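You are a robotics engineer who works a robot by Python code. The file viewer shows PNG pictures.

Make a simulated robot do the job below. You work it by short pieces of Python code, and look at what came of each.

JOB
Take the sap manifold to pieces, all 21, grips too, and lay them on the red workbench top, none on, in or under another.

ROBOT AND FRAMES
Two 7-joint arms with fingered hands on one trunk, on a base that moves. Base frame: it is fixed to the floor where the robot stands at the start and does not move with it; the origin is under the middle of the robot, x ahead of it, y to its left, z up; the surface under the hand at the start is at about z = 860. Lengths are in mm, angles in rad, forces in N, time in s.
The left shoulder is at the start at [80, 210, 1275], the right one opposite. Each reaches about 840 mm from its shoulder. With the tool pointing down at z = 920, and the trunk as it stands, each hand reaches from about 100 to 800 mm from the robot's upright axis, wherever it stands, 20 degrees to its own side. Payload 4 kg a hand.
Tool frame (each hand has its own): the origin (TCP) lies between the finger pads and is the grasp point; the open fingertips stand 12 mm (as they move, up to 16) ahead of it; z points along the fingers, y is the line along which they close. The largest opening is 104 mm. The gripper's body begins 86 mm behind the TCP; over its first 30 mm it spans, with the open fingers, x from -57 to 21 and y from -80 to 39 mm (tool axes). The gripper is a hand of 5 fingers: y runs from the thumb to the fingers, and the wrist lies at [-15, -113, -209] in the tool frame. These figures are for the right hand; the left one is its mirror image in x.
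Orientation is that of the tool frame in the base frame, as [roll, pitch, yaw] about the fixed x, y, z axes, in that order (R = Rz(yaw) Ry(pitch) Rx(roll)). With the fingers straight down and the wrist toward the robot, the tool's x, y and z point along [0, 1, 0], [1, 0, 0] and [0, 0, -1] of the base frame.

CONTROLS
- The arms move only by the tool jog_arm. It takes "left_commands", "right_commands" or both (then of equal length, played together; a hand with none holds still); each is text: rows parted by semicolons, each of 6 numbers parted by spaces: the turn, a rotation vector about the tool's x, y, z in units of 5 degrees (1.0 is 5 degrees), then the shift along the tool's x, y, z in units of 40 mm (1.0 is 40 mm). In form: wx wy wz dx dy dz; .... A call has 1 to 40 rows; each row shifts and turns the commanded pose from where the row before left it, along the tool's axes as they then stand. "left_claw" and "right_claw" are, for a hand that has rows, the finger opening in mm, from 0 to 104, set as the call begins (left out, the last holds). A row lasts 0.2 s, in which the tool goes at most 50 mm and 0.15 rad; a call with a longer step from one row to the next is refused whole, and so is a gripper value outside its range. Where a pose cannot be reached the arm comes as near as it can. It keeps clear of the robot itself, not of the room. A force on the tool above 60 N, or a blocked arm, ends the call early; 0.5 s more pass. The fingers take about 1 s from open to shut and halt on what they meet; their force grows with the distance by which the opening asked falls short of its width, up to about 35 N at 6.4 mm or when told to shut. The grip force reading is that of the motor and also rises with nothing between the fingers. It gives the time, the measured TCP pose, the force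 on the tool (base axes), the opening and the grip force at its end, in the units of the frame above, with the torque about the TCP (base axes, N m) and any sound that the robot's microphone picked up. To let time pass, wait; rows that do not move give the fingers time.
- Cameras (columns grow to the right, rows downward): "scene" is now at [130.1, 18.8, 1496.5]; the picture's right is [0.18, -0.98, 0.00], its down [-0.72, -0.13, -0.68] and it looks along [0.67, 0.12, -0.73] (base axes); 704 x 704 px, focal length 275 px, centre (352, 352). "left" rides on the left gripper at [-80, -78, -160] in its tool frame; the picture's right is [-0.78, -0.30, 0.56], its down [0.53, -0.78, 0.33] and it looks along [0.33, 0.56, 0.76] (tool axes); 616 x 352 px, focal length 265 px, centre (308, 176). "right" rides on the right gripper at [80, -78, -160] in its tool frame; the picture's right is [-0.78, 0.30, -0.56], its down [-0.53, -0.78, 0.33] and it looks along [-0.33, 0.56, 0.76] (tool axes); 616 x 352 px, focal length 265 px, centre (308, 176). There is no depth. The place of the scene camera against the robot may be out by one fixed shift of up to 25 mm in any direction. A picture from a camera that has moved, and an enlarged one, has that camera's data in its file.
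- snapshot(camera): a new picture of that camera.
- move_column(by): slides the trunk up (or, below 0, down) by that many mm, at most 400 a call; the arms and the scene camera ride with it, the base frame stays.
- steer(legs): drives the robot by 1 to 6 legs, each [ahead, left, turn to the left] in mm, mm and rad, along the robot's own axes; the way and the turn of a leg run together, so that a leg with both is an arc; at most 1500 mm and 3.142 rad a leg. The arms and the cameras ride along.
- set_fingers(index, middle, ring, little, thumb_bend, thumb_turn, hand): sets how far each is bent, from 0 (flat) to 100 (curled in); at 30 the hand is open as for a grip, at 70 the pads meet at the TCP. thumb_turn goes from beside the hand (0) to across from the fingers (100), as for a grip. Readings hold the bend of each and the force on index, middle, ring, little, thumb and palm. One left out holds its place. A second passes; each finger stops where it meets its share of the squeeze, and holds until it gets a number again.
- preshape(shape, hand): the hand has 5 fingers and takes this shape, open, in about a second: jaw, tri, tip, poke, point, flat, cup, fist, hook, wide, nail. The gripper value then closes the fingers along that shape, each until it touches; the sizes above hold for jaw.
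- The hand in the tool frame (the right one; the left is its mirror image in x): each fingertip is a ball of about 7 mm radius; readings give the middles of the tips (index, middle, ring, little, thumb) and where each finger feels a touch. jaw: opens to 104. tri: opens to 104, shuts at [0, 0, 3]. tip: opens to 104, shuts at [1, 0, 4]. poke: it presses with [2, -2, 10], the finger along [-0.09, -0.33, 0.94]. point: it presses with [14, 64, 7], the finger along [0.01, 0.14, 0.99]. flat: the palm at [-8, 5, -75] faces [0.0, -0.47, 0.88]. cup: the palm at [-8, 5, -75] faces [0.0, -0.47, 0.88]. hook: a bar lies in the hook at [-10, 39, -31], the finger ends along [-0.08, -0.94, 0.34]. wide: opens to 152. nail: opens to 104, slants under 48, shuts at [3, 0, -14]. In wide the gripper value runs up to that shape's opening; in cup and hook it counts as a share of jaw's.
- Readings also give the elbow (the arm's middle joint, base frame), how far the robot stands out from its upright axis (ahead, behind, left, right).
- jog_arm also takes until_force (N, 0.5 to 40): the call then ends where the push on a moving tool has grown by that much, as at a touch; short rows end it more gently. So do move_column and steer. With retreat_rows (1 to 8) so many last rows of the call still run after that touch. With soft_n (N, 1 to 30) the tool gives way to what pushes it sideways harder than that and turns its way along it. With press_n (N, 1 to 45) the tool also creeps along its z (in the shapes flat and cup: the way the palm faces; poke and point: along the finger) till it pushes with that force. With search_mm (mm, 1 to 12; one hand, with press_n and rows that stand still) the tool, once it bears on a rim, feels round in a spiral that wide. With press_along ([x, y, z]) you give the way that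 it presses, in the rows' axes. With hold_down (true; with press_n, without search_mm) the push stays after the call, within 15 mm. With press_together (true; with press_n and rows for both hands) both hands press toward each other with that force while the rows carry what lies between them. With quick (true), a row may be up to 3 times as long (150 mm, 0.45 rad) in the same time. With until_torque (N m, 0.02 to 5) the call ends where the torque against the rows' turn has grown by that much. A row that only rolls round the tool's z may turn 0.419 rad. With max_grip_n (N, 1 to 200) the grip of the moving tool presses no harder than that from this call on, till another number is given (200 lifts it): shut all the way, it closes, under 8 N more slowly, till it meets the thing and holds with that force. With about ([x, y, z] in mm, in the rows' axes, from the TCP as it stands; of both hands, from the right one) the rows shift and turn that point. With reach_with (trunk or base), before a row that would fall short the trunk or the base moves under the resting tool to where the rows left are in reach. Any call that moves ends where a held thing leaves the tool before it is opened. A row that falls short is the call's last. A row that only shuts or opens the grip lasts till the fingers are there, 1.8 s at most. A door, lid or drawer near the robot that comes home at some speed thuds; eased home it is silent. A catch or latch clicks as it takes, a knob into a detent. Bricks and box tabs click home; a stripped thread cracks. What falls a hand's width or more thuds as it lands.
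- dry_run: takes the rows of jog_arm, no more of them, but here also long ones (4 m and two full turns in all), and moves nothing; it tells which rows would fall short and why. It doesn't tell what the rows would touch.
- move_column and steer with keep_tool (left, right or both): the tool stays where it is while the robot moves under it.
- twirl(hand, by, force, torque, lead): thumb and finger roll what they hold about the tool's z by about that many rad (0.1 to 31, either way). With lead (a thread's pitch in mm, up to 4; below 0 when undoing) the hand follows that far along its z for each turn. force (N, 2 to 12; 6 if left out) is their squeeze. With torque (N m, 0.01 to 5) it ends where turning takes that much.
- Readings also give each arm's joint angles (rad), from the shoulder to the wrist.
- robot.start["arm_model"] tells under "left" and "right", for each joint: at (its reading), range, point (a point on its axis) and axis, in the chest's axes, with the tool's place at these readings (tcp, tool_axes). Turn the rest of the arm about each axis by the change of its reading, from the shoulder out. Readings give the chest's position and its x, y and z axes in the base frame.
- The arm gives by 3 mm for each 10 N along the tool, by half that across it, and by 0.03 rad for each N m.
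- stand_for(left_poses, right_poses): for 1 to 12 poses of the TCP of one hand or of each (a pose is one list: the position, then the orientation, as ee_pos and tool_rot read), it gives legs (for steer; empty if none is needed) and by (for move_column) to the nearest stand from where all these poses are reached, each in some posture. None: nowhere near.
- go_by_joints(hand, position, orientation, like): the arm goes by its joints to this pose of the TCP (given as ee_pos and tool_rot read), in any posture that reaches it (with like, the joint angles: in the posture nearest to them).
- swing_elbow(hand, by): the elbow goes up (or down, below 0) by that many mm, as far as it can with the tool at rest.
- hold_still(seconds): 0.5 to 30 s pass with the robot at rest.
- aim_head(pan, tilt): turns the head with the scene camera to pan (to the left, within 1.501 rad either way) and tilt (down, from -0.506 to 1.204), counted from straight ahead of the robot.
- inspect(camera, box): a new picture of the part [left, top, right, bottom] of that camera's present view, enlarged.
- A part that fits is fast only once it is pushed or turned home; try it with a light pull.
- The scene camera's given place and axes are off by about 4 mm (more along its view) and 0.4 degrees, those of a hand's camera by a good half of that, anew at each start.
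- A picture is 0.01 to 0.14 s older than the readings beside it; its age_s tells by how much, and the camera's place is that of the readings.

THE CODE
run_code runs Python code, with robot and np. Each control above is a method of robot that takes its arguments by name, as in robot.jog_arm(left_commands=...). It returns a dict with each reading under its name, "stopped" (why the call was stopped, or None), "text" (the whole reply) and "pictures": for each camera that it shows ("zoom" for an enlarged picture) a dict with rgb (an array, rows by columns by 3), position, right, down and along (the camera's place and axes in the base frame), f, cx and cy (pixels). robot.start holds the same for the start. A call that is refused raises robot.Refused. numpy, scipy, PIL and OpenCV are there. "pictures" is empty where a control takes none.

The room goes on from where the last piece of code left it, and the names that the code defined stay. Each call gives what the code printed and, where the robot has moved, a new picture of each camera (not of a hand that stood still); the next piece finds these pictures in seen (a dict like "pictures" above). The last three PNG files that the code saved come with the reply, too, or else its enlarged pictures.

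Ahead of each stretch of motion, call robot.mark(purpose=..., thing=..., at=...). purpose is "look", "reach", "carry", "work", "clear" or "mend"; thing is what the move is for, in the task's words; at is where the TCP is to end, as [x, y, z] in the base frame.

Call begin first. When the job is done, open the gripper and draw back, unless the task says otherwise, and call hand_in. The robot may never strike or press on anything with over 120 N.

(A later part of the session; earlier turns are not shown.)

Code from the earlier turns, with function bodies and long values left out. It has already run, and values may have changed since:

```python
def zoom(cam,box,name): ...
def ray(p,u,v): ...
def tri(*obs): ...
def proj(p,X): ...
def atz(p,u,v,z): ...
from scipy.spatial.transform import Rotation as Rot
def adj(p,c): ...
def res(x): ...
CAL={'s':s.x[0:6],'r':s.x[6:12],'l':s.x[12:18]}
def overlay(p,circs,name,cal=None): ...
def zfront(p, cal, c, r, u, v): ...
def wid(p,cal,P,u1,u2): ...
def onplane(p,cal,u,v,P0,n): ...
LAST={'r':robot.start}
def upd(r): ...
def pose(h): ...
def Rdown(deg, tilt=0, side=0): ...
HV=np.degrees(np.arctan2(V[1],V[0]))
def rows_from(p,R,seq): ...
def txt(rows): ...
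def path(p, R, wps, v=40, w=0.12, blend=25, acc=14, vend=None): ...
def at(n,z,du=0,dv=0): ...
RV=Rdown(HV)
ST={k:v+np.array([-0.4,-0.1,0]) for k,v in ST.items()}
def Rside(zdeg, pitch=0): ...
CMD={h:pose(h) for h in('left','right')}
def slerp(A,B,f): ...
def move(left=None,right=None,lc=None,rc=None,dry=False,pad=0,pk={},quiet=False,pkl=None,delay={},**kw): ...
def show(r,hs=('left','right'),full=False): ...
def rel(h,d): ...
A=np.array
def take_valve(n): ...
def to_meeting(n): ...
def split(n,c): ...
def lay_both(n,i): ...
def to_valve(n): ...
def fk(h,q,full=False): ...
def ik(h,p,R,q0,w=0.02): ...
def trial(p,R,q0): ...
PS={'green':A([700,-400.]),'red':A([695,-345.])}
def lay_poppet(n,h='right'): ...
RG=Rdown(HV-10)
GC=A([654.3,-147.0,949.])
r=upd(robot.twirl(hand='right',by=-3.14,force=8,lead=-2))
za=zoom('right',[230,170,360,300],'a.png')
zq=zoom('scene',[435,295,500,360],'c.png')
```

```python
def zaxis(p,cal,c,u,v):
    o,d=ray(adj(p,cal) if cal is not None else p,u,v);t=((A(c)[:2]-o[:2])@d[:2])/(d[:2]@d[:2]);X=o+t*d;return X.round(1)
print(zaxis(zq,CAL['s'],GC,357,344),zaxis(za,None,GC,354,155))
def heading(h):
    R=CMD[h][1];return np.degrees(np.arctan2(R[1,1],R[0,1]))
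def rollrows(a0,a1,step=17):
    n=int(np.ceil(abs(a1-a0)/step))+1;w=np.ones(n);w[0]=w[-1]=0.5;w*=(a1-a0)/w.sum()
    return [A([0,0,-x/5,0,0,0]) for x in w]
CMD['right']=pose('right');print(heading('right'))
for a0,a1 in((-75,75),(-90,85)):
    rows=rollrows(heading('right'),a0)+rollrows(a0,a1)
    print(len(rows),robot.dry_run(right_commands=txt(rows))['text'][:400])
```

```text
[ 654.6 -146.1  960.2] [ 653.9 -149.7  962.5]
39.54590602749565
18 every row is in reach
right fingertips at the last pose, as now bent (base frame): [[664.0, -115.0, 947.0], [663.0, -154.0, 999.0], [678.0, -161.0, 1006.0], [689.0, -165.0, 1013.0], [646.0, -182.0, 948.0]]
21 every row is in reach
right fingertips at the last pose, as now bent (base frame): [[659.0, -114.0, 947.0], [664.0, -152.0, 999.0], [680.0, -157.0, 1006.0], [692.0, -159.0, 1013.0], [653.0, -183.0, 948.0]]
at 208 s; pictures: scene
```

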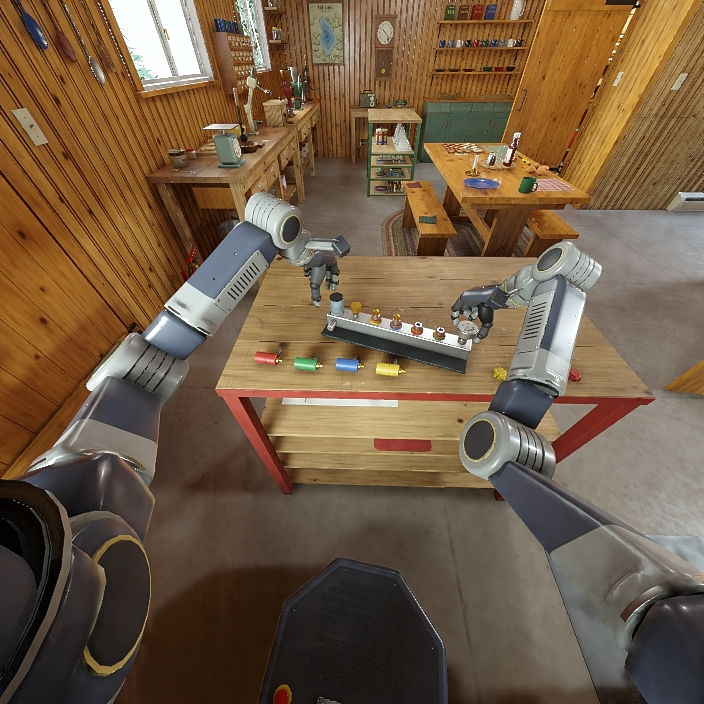

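```python
def jog(h,rows,claw=None,**kw):
    a={h+'_commands':txt(rows)}
    if claw is not None:a[h+'_claw']=claw
    r=upd(robot.jog_arm(**a,**kw))
    p,R=CMD[h]
    for w in rows:p=p+R@(w[3:]*40);R=R@Rot.from_rotvec(w[:3]*np.radians(5)).as_matrix()
    CMD[h]=pose(h) if r['stopped'] else (p,R)
    return r
Z=np.zeros(6)
def stroke(h,c,z,a0,a1,opening,grip=12,rise=1.5,pull=2.0,step=17,**kw):
    p,R=CMD[h];a=heading(h)
    # open while easing to the regrip height, swing back, shut, turn, pull lightly
    r0=rows_from(p,R,[(A([c[0],c[1],z]),Rdown(a))])
    wait=[Z] if LAST['r'][h+'_grip_force']>1 else []
    r=jog(h,r0+wait+wait+rollrows(a,a0,step+3),claw=opening)
    if r['stopped']:show(r,[h]);return r
    r=jog(h,[Z],claw=0,max_grip_n=grip);show(r,[h])
    rr=rollrows(a0,a1,step);m=len(rr)//2
    up=lambda d:A([0,0,0,0,0,-d/40])
    r=jog(h,rr[:m]+[up(rise)]+rr[m:]+[up(pull),Z,Z],**kw);show(r,[h]);print('   mean F',r.get(h+'_mean force'))
    return r
gz=952.0
r=stroke('right',GC,gz,-75,75,60)
zq=zoom('scene',[435,295,500,360],'c.png')
```

```text
t 211.3 stopped:   
  right [655.8, -147.8, 952.5] [3.138, 0.003, 0.264] F [-0.5, -1.3, -0.1] M [-0.01, 0.0, -0.01] open 42.1 grip 12.4 touch [[0.1, 23.7, 3.4], [0.0, -23.3, 3.0]]
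t 214.2 stopped:   
  right [655.4, -148.4, 953.0] [-3.14, -0.002, 2.878] F [1.1, -0.8, -4.3] M [0.03, 0.01, -0.03] open 40.2 grip 12.2 touch [[0.5, 23.8, 4.0], [0.2, -23.4, 2.9]]
   mean F [2.28, 0.11, -3.83]
at 214 s; pictures: scene, right, c.png
```

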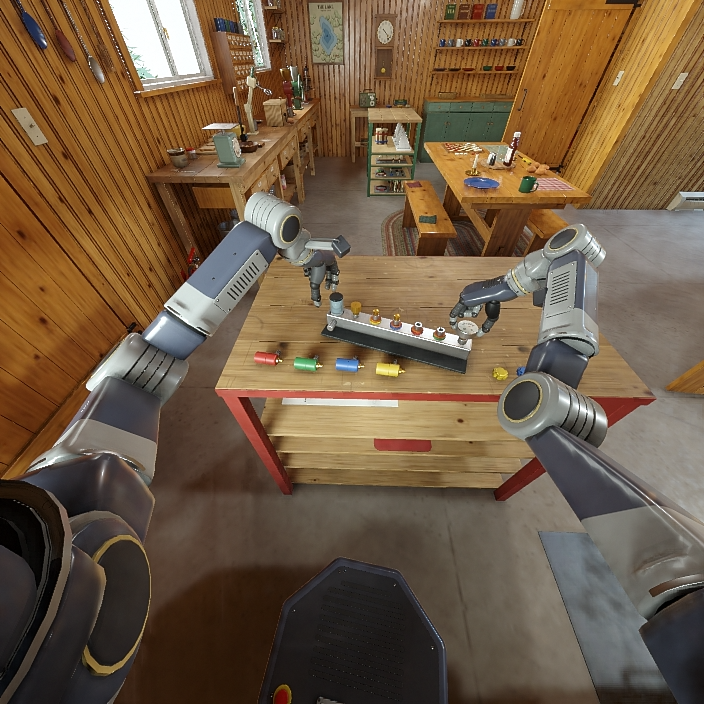

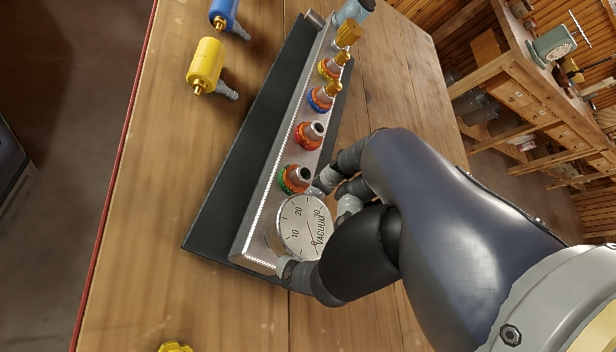

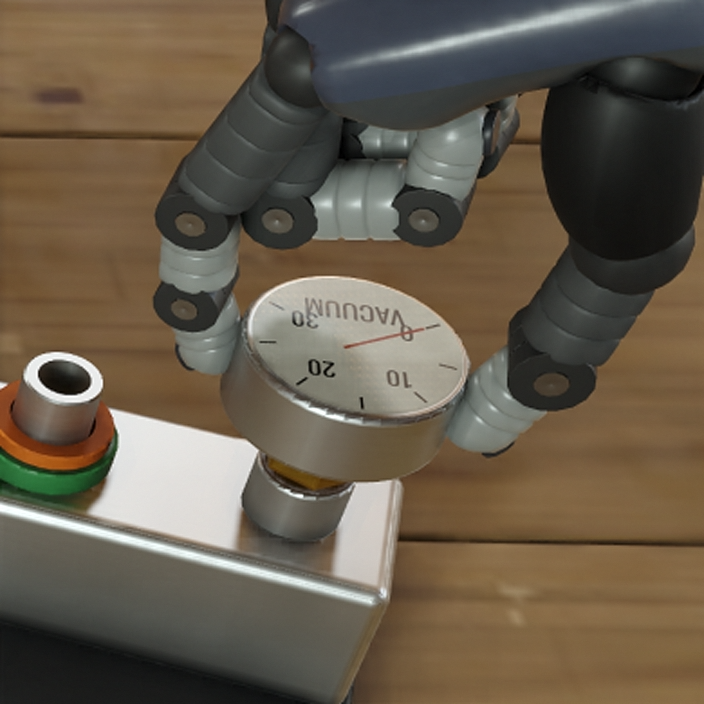

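```python
def free(r,h,th=-1.9):return r[h+'_mean force'][2]>th
for k in range(3):
    gz+=0.85
    r=stroke('right',GC,gz,-75,75,60,rise=0.9,pull=2.8)
    if r['stopped'] or free(r,'right'):break
zq=zoom('scene',[435,295,500,360],'c.png')
```

```text
t 219.5 stopped:   
  right [655.3, -147.6, 952.0] [3.138, 0.004, 0.265] F [0.0, -1.1, 0.2] M [0.04, 0.0, -0.03] open 41.5 grip 11.9 touch [[0.6, 23.1, 4.0], [0.5, -24.1, 3.2]]
t 222.5 stopped:   
  right [655.7, -148.8, 953.9] [3.14, 0.001, 2.881] F [3.1, 0.7, -2.2] M [0.06, 0.0, -0.02] open 41.0 grip 11.4 touch [[0.7, 24.0, 3.8], [-0.8, -24.0, 2.9]]
   mean F [2.31, -0.06, -2.79]
t 227.0 stopped:   
  right [654.9, -149.0, 953.8] [3.138, 0.001, 0.263] F [-0.4, -1.8, 0.9] M [0.04, 0.01, -0.04] open 41.1 grip 12.1 touch [[1.0, 23.5, 3.9], [0.8, -24.7, 3.1]]
t 230.0 stopped:   
  right [656.9, -147.7, 954.0] [3.138, 0.004, 2.886] F [4.3, -0.4, -4.2] M [-0.01, 0.0, -0.02] open 39.0 grip 12.3 touch [[-0.1, 24.1, 3.7], [0.3, -24.1, 2.6]]
   mean F [4.34, 0.22, -3.84]
t 234.5 stopped:   
  right [654.1, -147.6, 954.2] [3.137, -0.001, 0.265] F [0.4, -1.7, -0.3] M [0.0, 0.01, 0.02] open 40.4 grip 12.1 touch [[0.1, 23.3, 4.1], [-1.1, -24.6, 3.1]]
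t 237.4 stopped:   
  right [655.8, -147.6, 956.6] [3.135, 0.003, 2.882] F [3.7, 0.4, -3.1] M [0.01, 0.0, -0.03] open 39.3 grip 12.2 touch [[-0.8, 22.5, 3.7], [-0.3, -23.9, 2.6]]
   mean F [4.11, 0.31, -2.98]
at 237 s; pictures: scene, c.png
```

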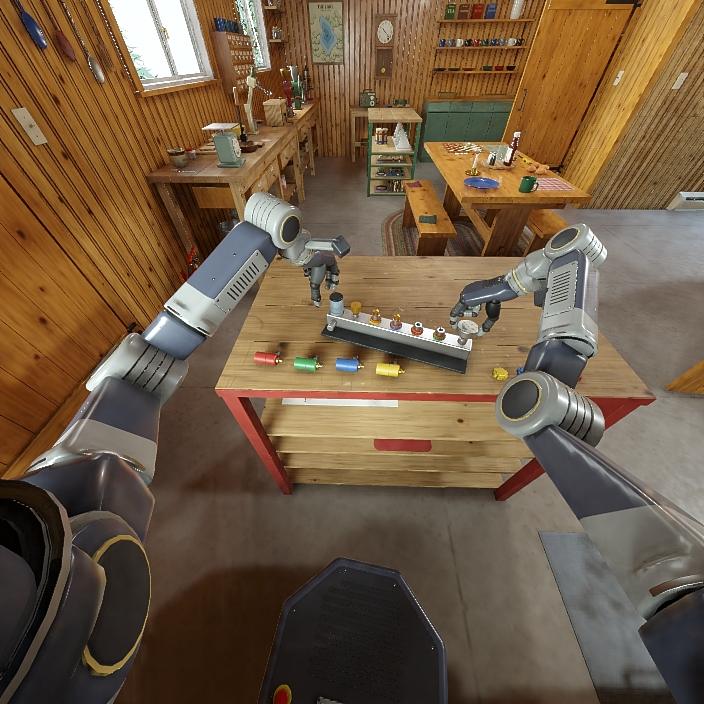

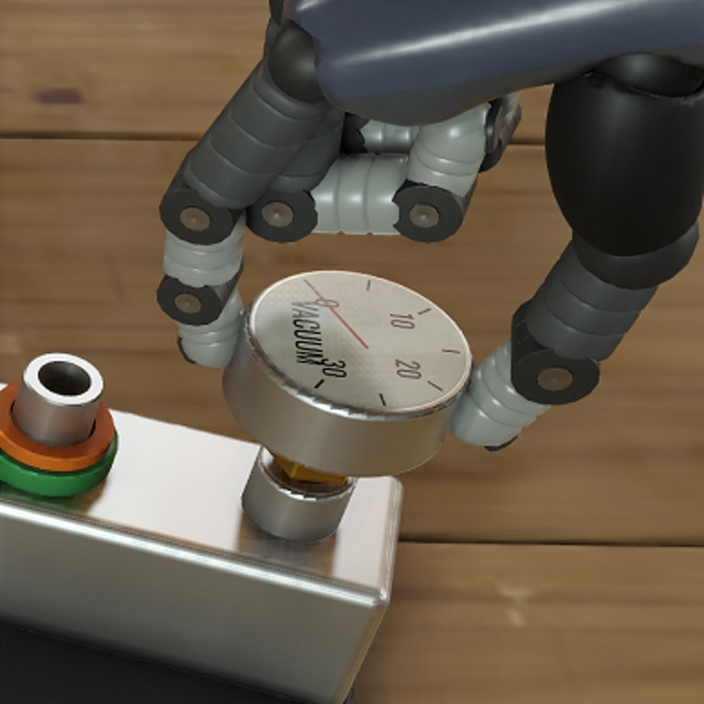

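```python
for k in range(3):
    gz+=0.7
    r=stroke('right',GC,gz,-75,75,60,rise=0.8,pull=3.2)
    if r['stopped'] or free(r,'right'):break
zq=zoom('scene',[435,295,500,360],'c.png')
```

```text
t 241.9 stopped:   
  right [654.2, -148.5, 953.5] [3.138, 0.003, 0.266] F [1.1, -1.4, 0.1] M [-0.07, 0.0, 0.01] open 39.9 grip 11.8 touch [[-0.2, 23.3, 4.2], [0.4, -23.8, 3.1]]
t 244.9 stopped:   
  right [655.4, -147.8, 956.2] [-3.14, 0.0, 2.885] F [3.1, 1.3, -4.6] M [0.07, -0.01, -0.03] open 38.2 grip 11.8 touch [[0.8, 24.6, 4.0], [-2.1, -24.2, 3.2]]
   mean F [2.23, 1.82, -3.78]
t 249.4 stopped:   
  right [654.8, -148.5, 955.6] [3.138, 0.001, 0.262] F [0.1, -2.1, -0.3] M [0.0, -0.02, 0.0] open 42.7 grip 12.0 touch [[1.1, 23.3, 4.9], [1.4, -24.8, 2.6]]
t 253.0 stopped:   
  right [655.3, -146.7, 959.4] [3.137, 0.005, 2.882] F [0.5, -0.3, -1.5] M [0.0, -0.05, -0.04] open 42.2 grip 11.8 touch [[0.4, 22.9, 4.1], [1.0, -23.9, 2.6]]
   mean F [0.93, 0.43, -0.75]
at 253 s; pictures: scene, right, c.png
```

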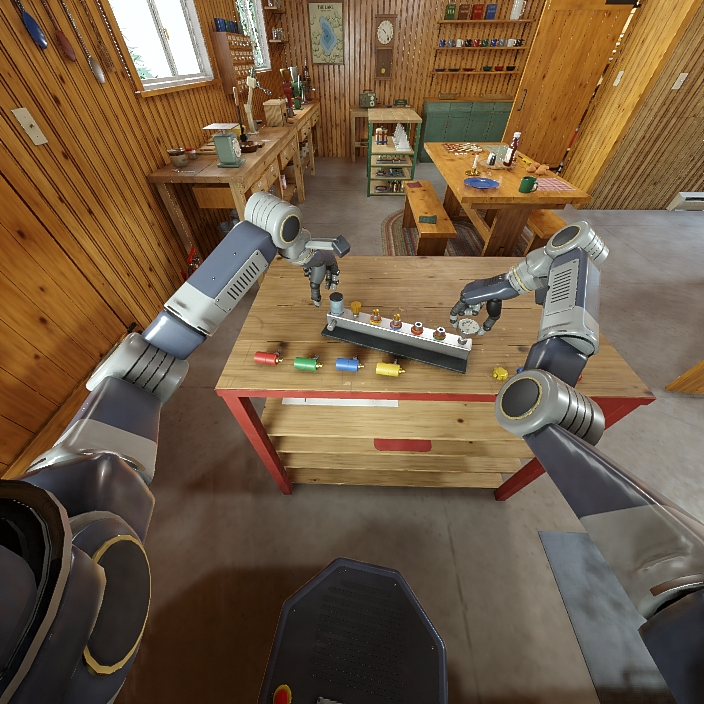

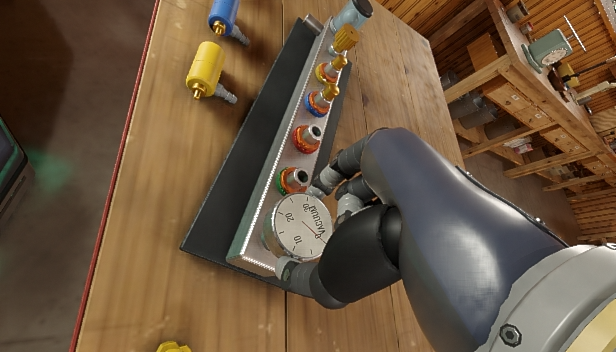

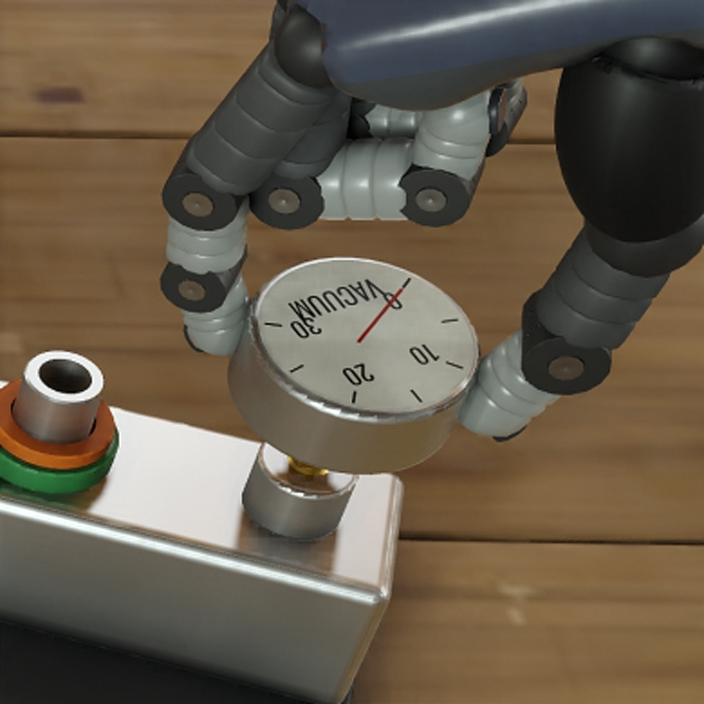

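```python
robot.mark(purpose='carry',thing='vacuum gauge',at=list(GC+[0,0,40]))
r=move(right=[rel('right',[0,0,24])],pk=dict(v=5,acc=4),until_force=4)
zq=zoom('scene',[435,285,505,355],'c.png')
za=zoom('right',[230,170,360,300],'a.png')
zb=zoom('left',[500,0,616,100],'b.png')
```

```text
t 254.7 stopped:   
  right [655.0, -148.7, 984.7] [3.137, 0.005, 2.882] F [1.0, -0.4, -0.2] M [0.02, -0.02, -0.01] open 41.5 grip 12.2 touch [[1.2, 23.0, 3.9], [1.3, -23.9, 3.5]]
at 255 s; pictures: scene, right, c.png, a.png, b.png
```

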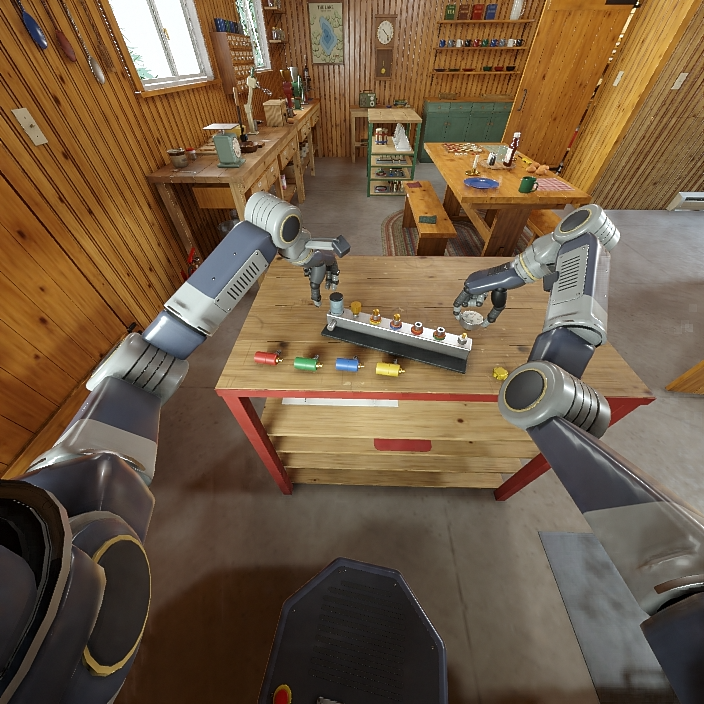

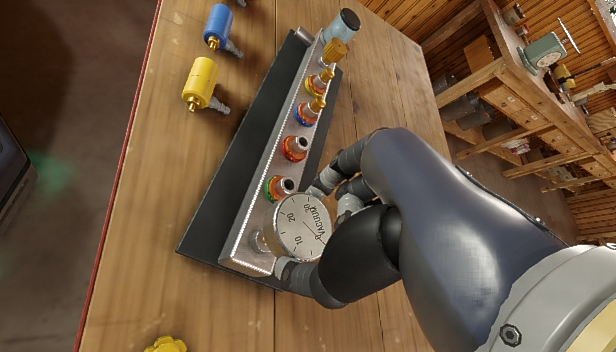

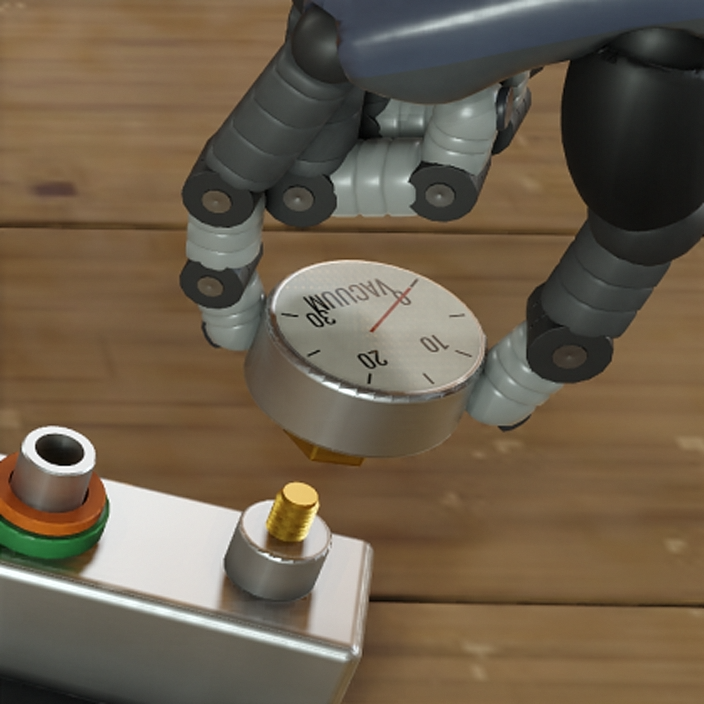

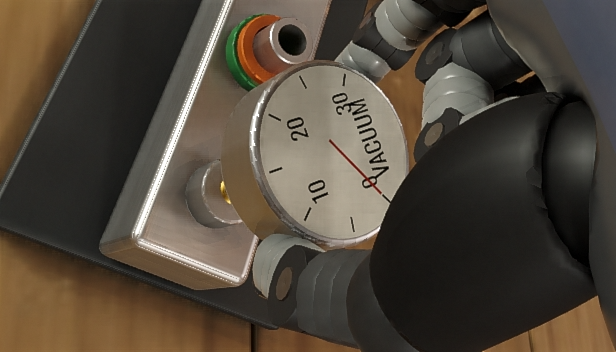

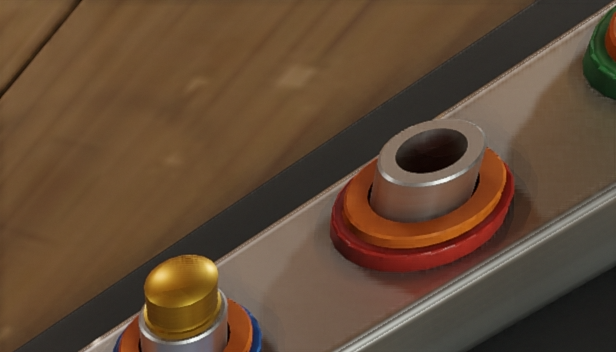

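```python
gs=A([772,-175.]);Rg=Rdown(10)
robot.mark(purpose='carry',thing='vacuum gauge',at=[*gs,887])
W=[(A([gs[0]-20,gs[1],975]),Rdown(25)),(A([*gs,930]),Rg),(A([*gs,894]),Rg)]
d=move(right=W,dry=True)
if 'every row is in reach' in d['text']:
    r=move(right=W,pk=dict(v=32,blend=14))
    r=move(right=[rel('right',[0,0,-12])],pk=dict(v=2.5,acc=3),until_force=2.5)
za=zoom('right',[230,170,360,300],'a.png')
zq=zoom('scene',[440,280,520,360],'c.png')
```

```text
13 every row is in reach
right fingertips at the last pose, as now bent (base frame): [[799.0, -171.0, 890.0], [772.0, -184.0, 953.0], [773.0, -201.0, 959.0], [773.0, -213.0, 965.0], [744.0, -181.0, 891.0]]
t 257.6 stopped:   
  right [772.8, -175.1, 892.9] [-3.14, 0.004, 1.749] F [0.6, 0.0, 0.2] M [0.02, 0.0, -0.01] open 41.5 grip 12.2 touch [[1.7, 23.1, 4.3], [2.0, -24.0, 2.7]]
t 259.1 stopped: stopped in row 5 (right hand): the force on the tool changed by as much as   
  right [774.1, -176.2, 887.8] [3.141, 0.006, 1.749] F [-0.2, -0.4, -0.4] M [0.01, 0.01, -0.01] open 42.0 grip 11.9 touch [[1.6, 22.8, 3.9], [1.0, -23.7, 2.8]]
at 259 s; pictures: scene, right, a.png, c.png
```

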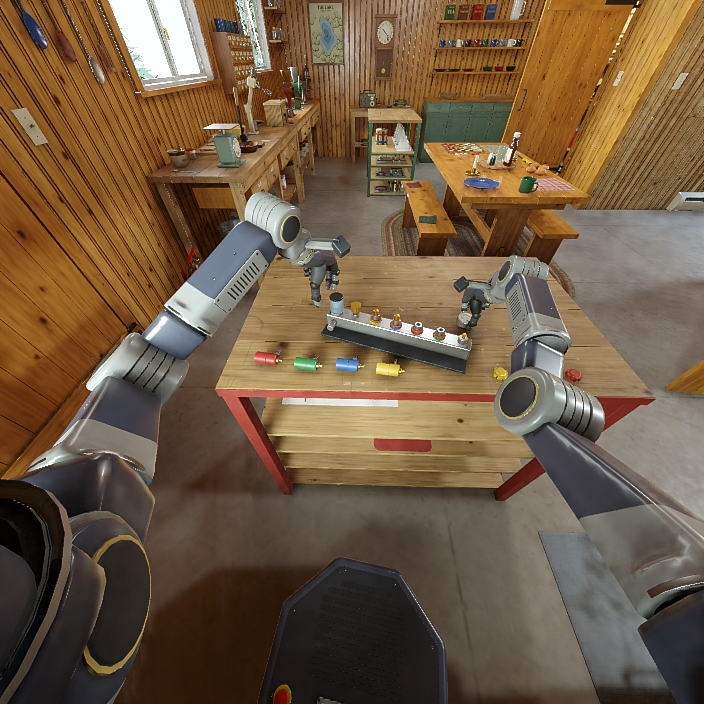

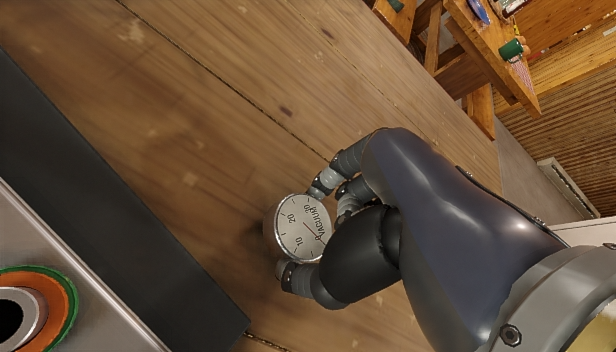

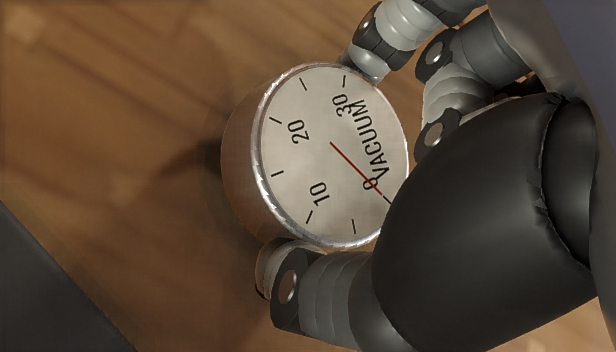

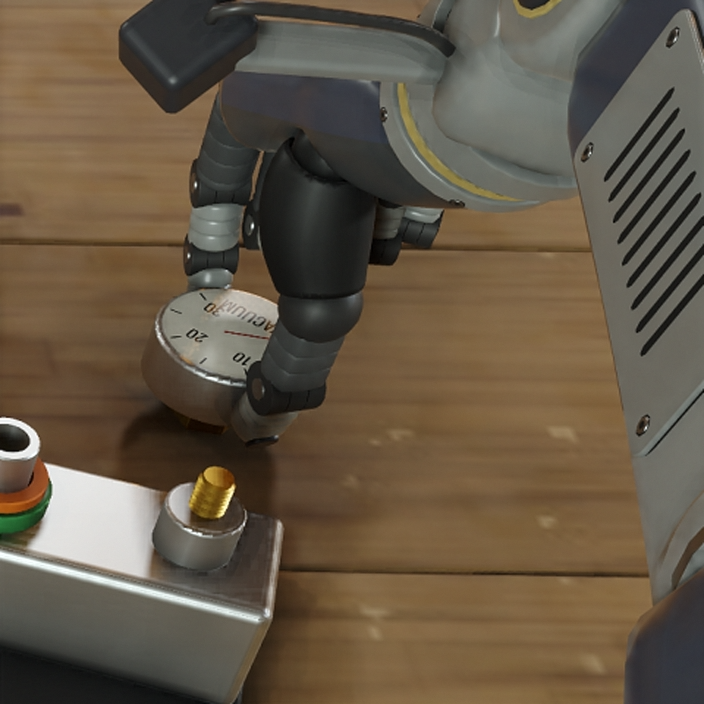

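```python
robot.mark(purpose='clear',thing='vacuum gauge',at=[*gs,950])
r=move(right=[],rc=62,quiet=True)
robot.mark(purpose='reach',thing='green port seal',at=list(at('green',925)))
r=move(right=[rel('right',[0,0,45]),(A([745,-160,965.]),Rdown(0)),(at('green',975),RV),(at('green',950),RV)],pk=dict(blend=14))
za=zoom('right',[240,180,350,290],'a.png')
overlay(za,[(ST['green'],933,9),(ST['green'],921.3,14),(ST['green'],916.5,16)],'a.png')
zq=zoom('scene',[440,280,520,360],'c.png')
```

```text
t 263.0 stopped:   
  right [663.2, -92.8, 949.1] [3.141, -0.003, 1.385] F [1.3, -0.5, 0.4] M [0.0, 0.01, 0.01] open 61.0 grip 0.0 touch []
at 263 s; pictures: scene, right, a.png, c.png
```

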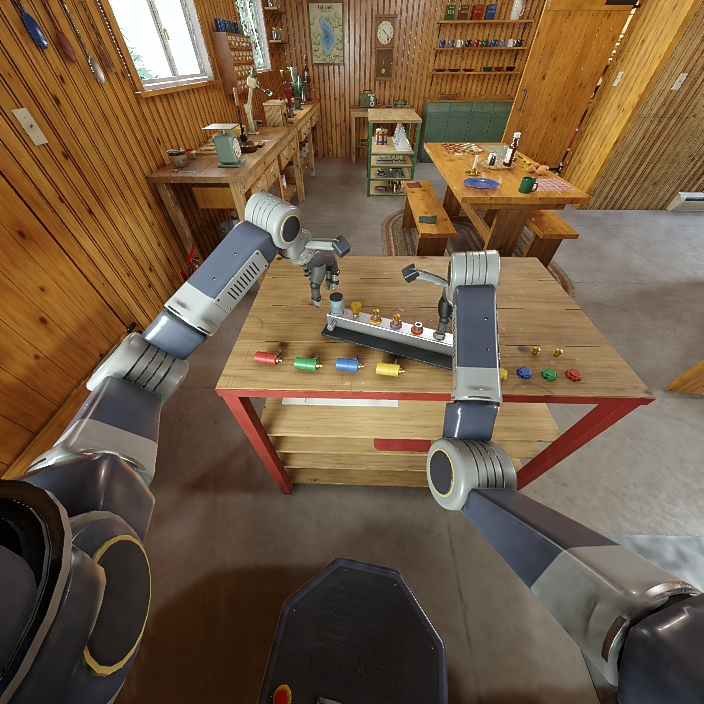

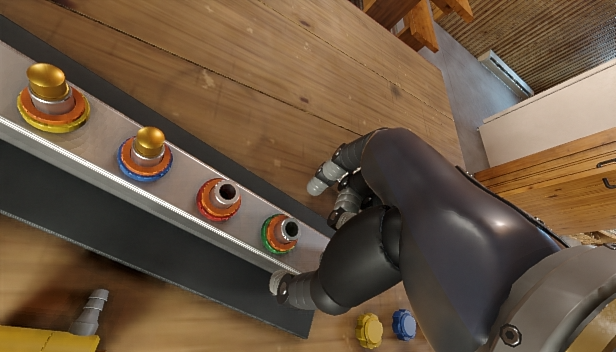

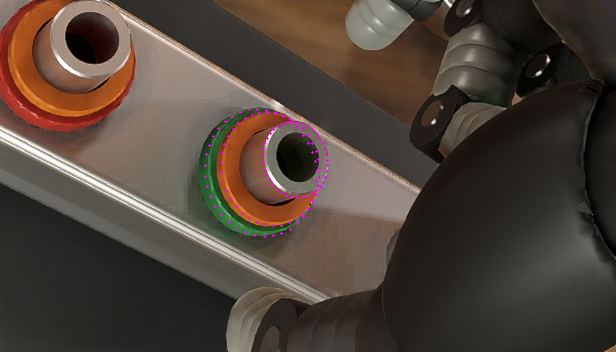

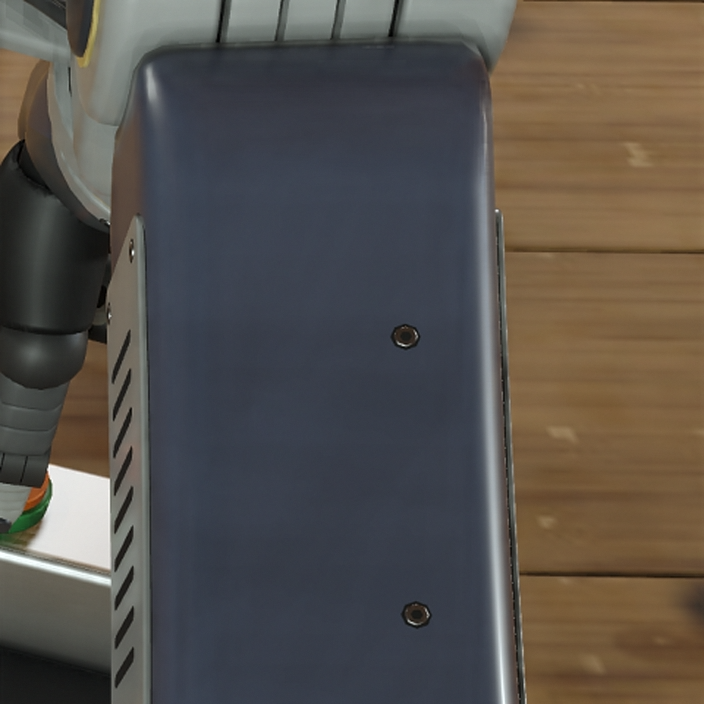

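```python
r=move(right=[(at('green',925,du=1,dv=-0.5),RV)],rc=42,pk=dict(v=14,acc=8))
r=move(right=[],rc=0,max_grip_n=6)
zoom('right',[250,180,350,280],'a.png')
robot.mark(purpose='carry',thing='green port seal',at=list(at('green',950)))
r=move(right=[rel('right',[0,0,24])],pk=dict(v=4,acc=3),until_force=5)
zoom('right',[250,180,350,280],'b.png')
zoom('left',[516,0,616,80],'c.png')
```

```text
t 264.0 stopped:   
  right [662.8, -90.4, 925.4] [-3.141, -0.003, 1.387] F [-1.0, 0.4, -0.7] M [-0.02, -0.01, -0.01] open 42.3 grip 0.0 touch []
t 265.5 stopped:   
  right [666.3, -89.6, 925.4] [3.141, -0.003, 1.387] F [2.4, 1.0, 1.3] M [0.01, 0.01, 0.0] open 21.6 grip 4.8 touch [[-1.6, 13.3, 7.0], [-2.1, -12.3, 5.6]]
t 267.3 stopped: stopped in row 7 (right hand): the held thing left the tool; the commanded   
  right [663.4, -89.9, 944.7] [-3.141, -0.003, 1.387] F [0.1, 0.2, 0.3] M [0.0, -0.04, -0.02] open 13.4 grip 5.9 touch []
at 268 s; pictures: scene, right, a.png, b.png, c.png
```

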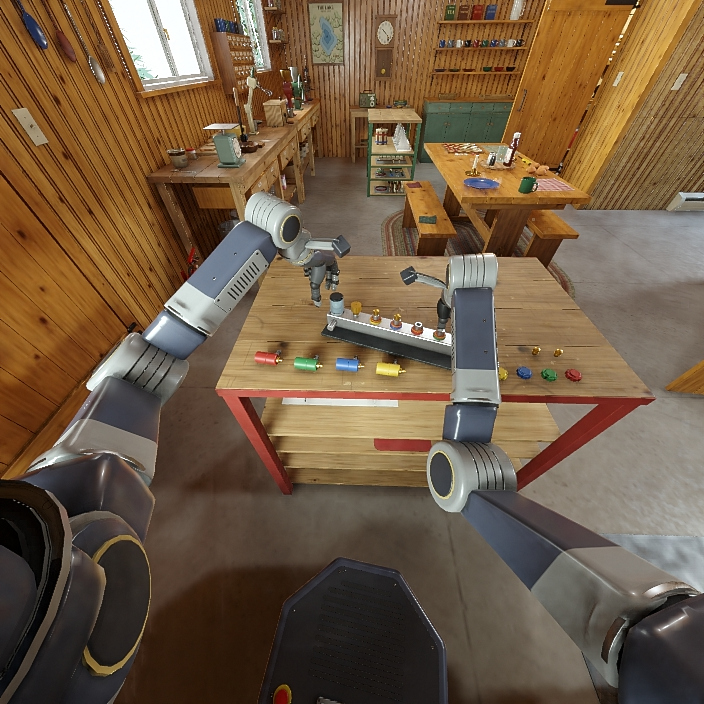

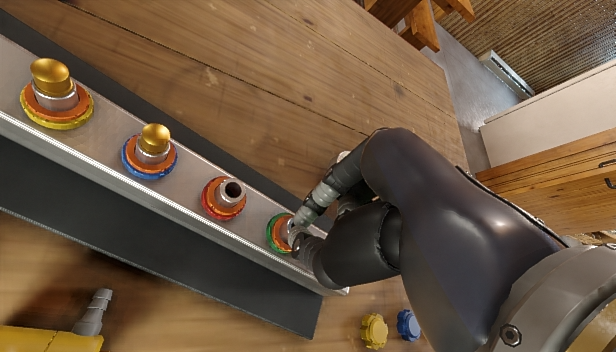

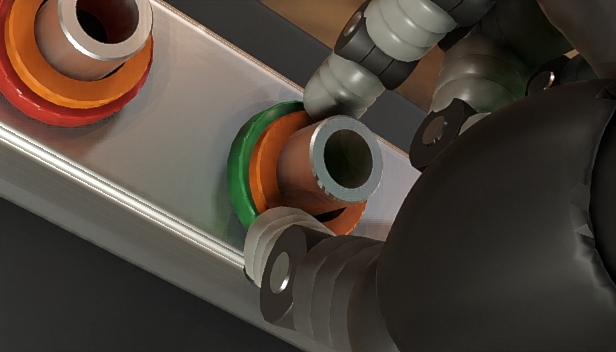

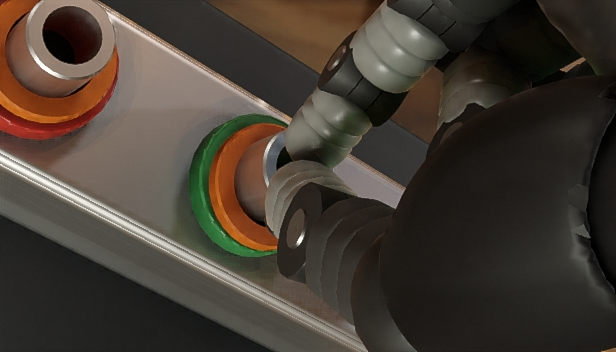

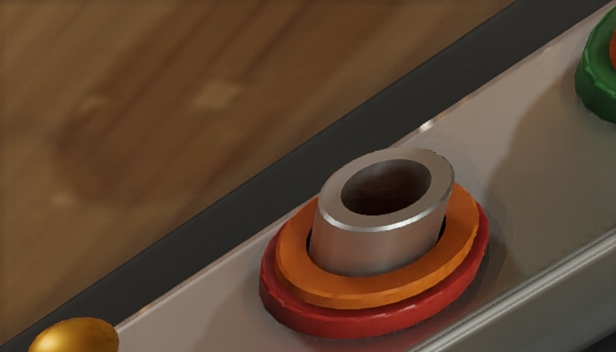

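```python
robot.mark(purpose='mend',thing='green port seal',at=list(at('green',915)))
r=upd(robot.preshape(shape='nail',hand='right'));show(r,['right'],True)
r=move(right=[(at('green',945,du=0.5,dv=0),RV)],rc=38,pad=3);show(r,['right'],True)
za=zoom('right',[240,160,380,300],'a.png')
zb=zoom('left',[516,0,616,80],'b.png')
zq=zoom('scene',[410,295,470,355],'c.png')
```

```text
t 268.5 stopped:   
  right [663.6, -89.7, 945.0] [-3.141, -0.003, 1.387] F [0.4, -0.3, -0.3] M [0.03, -0.02, 0.04] open 94.6 grip 0.0 touch []
   tips [[-0.4, 53.9, 4.2], [-9.1, -4.1, -47.5], [-25.5, -7.0, -55.4], [-37.4, -9.1, -62.0], [-0.7, -55.6, 3.4]] ff [0.0, 0.0, 0.0, 0.1, 0.0, 0.1] q [-0.431, 0.972, 0.312, 1.148, -0.466, -1.45, 0.257] elbow [293.1, -106.6, 995.0]
t 269.9 stopped:   
  right [664.2, -89.7, 944.4] [-3.141, -0.003, 1.387] F [-0.5, -0.1, 0.2] M [0.02, 0.0, 0.0] open 41.4 grip 4.8 touch []
t 269.9 stopped:   
  right [664.2, -89.7, 944.4] [-3.141, -0.003, 1.387] F [-0.5, -0.1, 0.2] M [0.02, 0.0, 0.0] open 41.4 grip 4.8 touch []
   tips [[1.0, 27.4, -14.3], [-9.0, -3.8, -47.8], [-24.9, -6.4, -56.0], [-36.8, -8.3, -62.2], [0.3, -27.9, -15.0]] ff [0.0, 0.0, 0.1, 0.0, 0.0, 0.1] q [-0.429, 0.974, 0.312, 1.147, -0.466, -1.45, 0.255] elbow [293.1, -106.6, 995.0]
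at 270 s; pictures: scene, right, a.png, b.png, c.png
```

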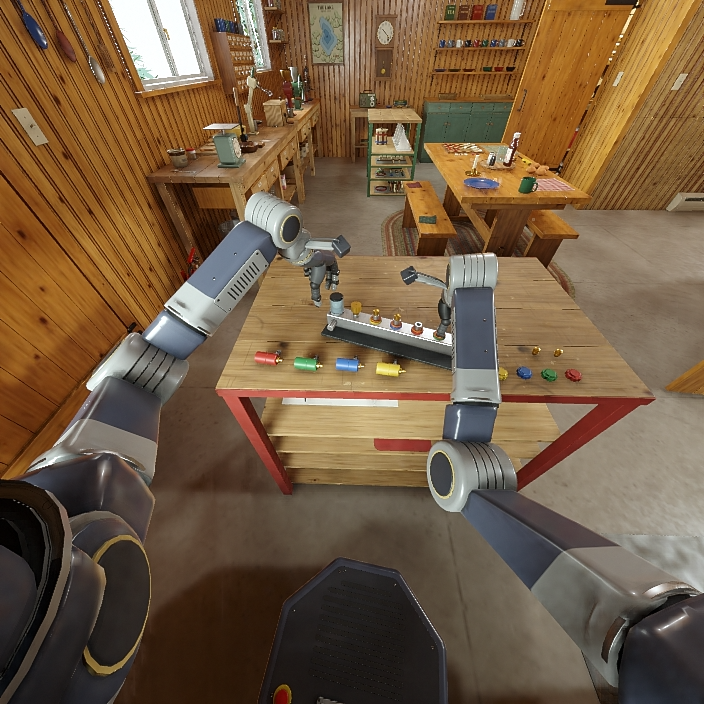

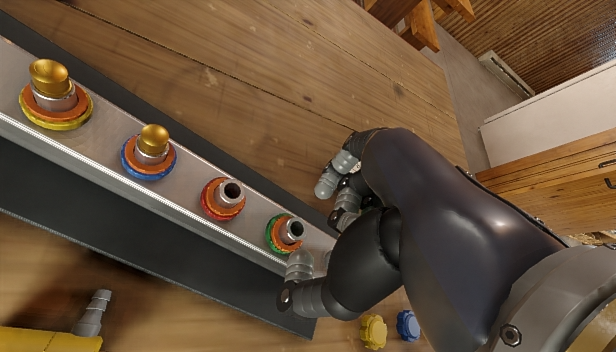

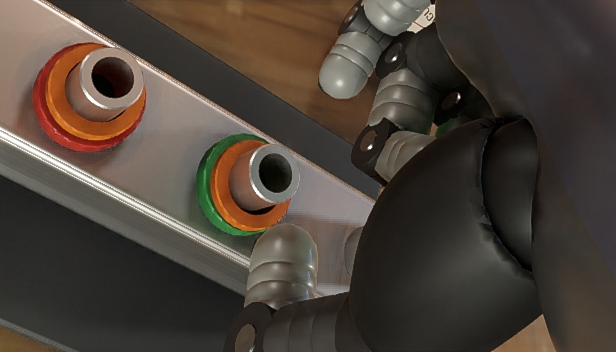

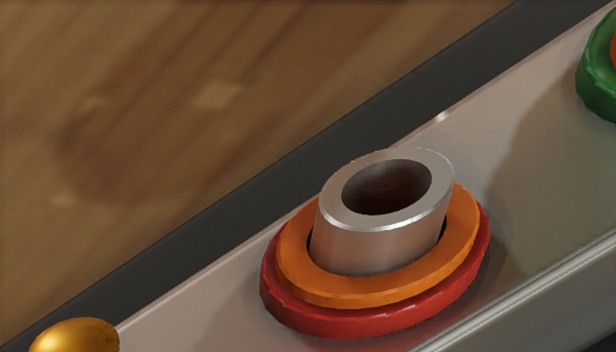

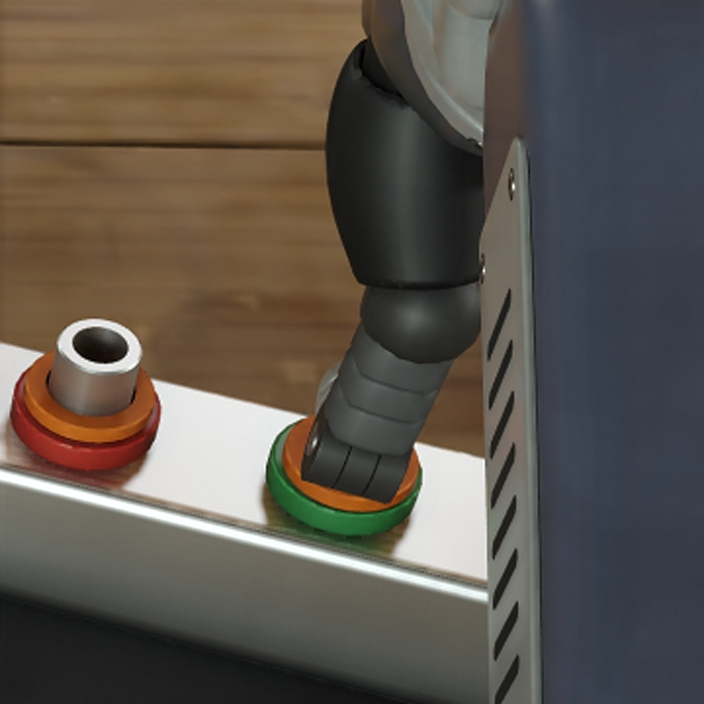

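```python
r=move(right=[(at('green',912,du=0,dv=2),RV)],pk=dict(v=14,acc=8),quiet=True)
r=move(right=[(at('green',904.5,du=0,dv=2),RV)],pk=dict(v=4,acc=4),until_force=2)
r=move(right=[],rc=0,max_grip_n=7);show(r,['right'],True)
zoom('right',[250,160,370,280],'a.png')
zq=zoom('scene',[410,300,470,360],'c.png')
```

```text
t 272.3 stopped: stopped in row 3 (right hand): the force on the tool changed by as much as   
  right [665.0, -91.2, 909.0] [3.141, -0.003, 1.387] F [0.5, 0.7, 1.4] M [0.0, 0.01, 0.0] open 39.2 grip 0.0 touch [[-8.4, 4.8, -23.8]]
t 273.6 stopped:   
  right [667.0, -91.9, 908.7] [3.139, -0.003, 1.387] F [-1.1, -0.6, 2.2] M [-0.02, -0.01, -0.02] open 22.9 grip 7.3 touch [[0.8, 14.0, -8.1], [-1.0, -15.0, -7.6]]
t 273.6 stopped:   
  right [667.0, -91.9, 908.7] [3.139, -0.003, 1.387] F [-1.1, -0.6, 2.2] M [-0.02, -0.01, -0.02] open 22.9 grip 7.3 touch [[0.8, 14.0, -8.1], [-1.0, -15.0, -7.6]]
   tips [[2.9, 18.5, -13.8], [-9.4, -4.2, -47.9], [-24.9, -6.4, -56.0], [-36.3, -7.5, -63.1], [2.3, -19.9, -14.8]] ff [6.8, 0.0, 0.1, 0.1, 4.8, 0.1] q [-0.424, 0.913, 0.316, 1.117, -0.454, -1.365, 0.279] elbow [282.6, -110.8, 980.3]
at 274 s; pictures: scene, right, a.png, c.png
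```

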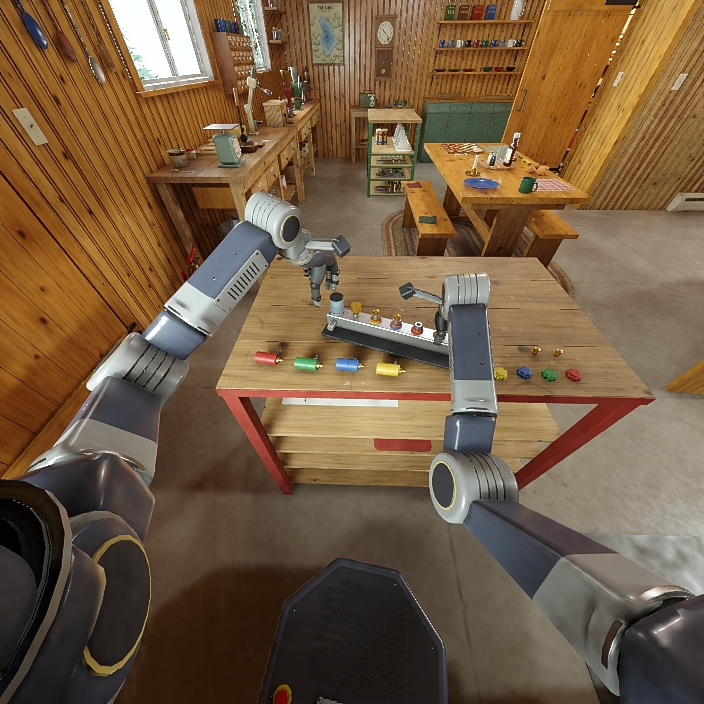

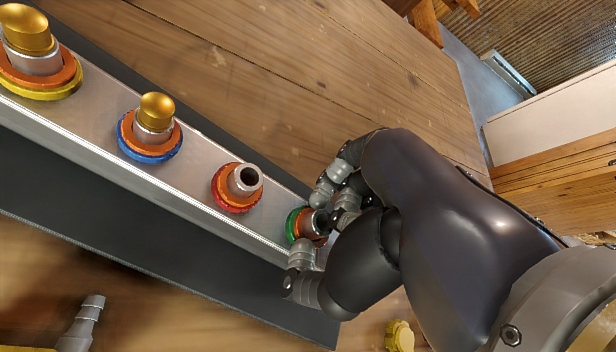

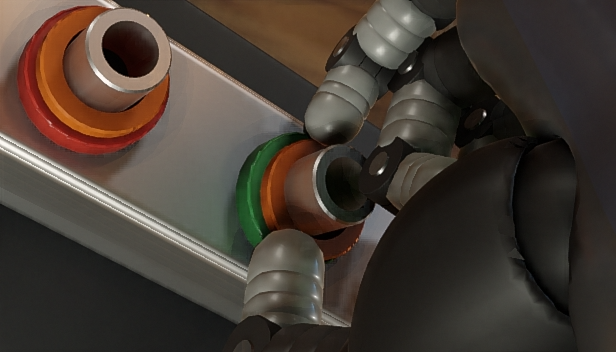

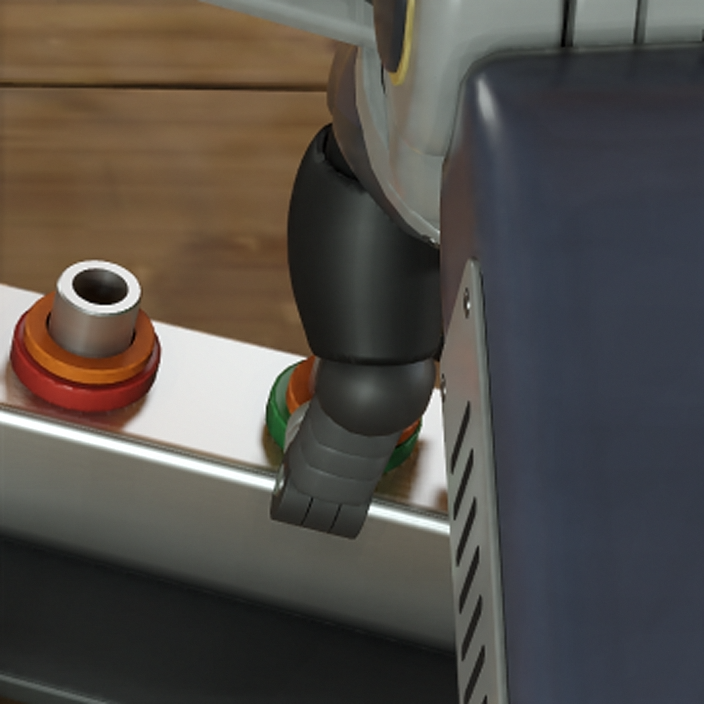

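```python
robot.mark(purpose='carry',thing='green port seal',at=list(at('green',935)))
r=move(right=[rel('right',[0,0,7])],pk=dict(v=2,acc=2),until_force=9);show(r,['right'],True)
zoom('right',[250,160,370,280],'a.png')
zq=zoom('scene',[410,300,470,360],'c.png')
```

```text
t 275.3 stopped:   
  right [666.4, -91.6, 915.0] [-3.141, -0.003, 1.387] F [-0.3, 0.1, -0.4] M [0.02, 0.0, -0.01] open 22.1 grip 7.4 touch [[-1.8, 12.2, -7.4], [-1.0, -14.2, -7.8]]
t 275.3 stopped:   
  right [666.4, -91.6, 915.0] [-3.141, -0.003, 1.387] F [-0.3, 0.1, -0.4] M [0.02, 0.0, -0.01] open 22.1 grip 7.4 touch [[-1.8, 12.2, -7.4], [-1.0, -14.2, -7.8]]
   tips [[2.9, 18.5, -13.8], [-8.6, -3.5, -58.2], [-24.6, -5.8, -65.4], [-37.3, -6.5, -70.2], [3.6, -20.5, -15.0]] ff [6.5, 0.1, 0.1, 0.0, 6.9, 0.1] q [-0.424, 0.922, 0.314, 1.122, -0.454, -1.381, 0.276] elbow [285.6, -112.7, 980.6]
at 275 s; pictures: scene, right, a.png, c.png
```

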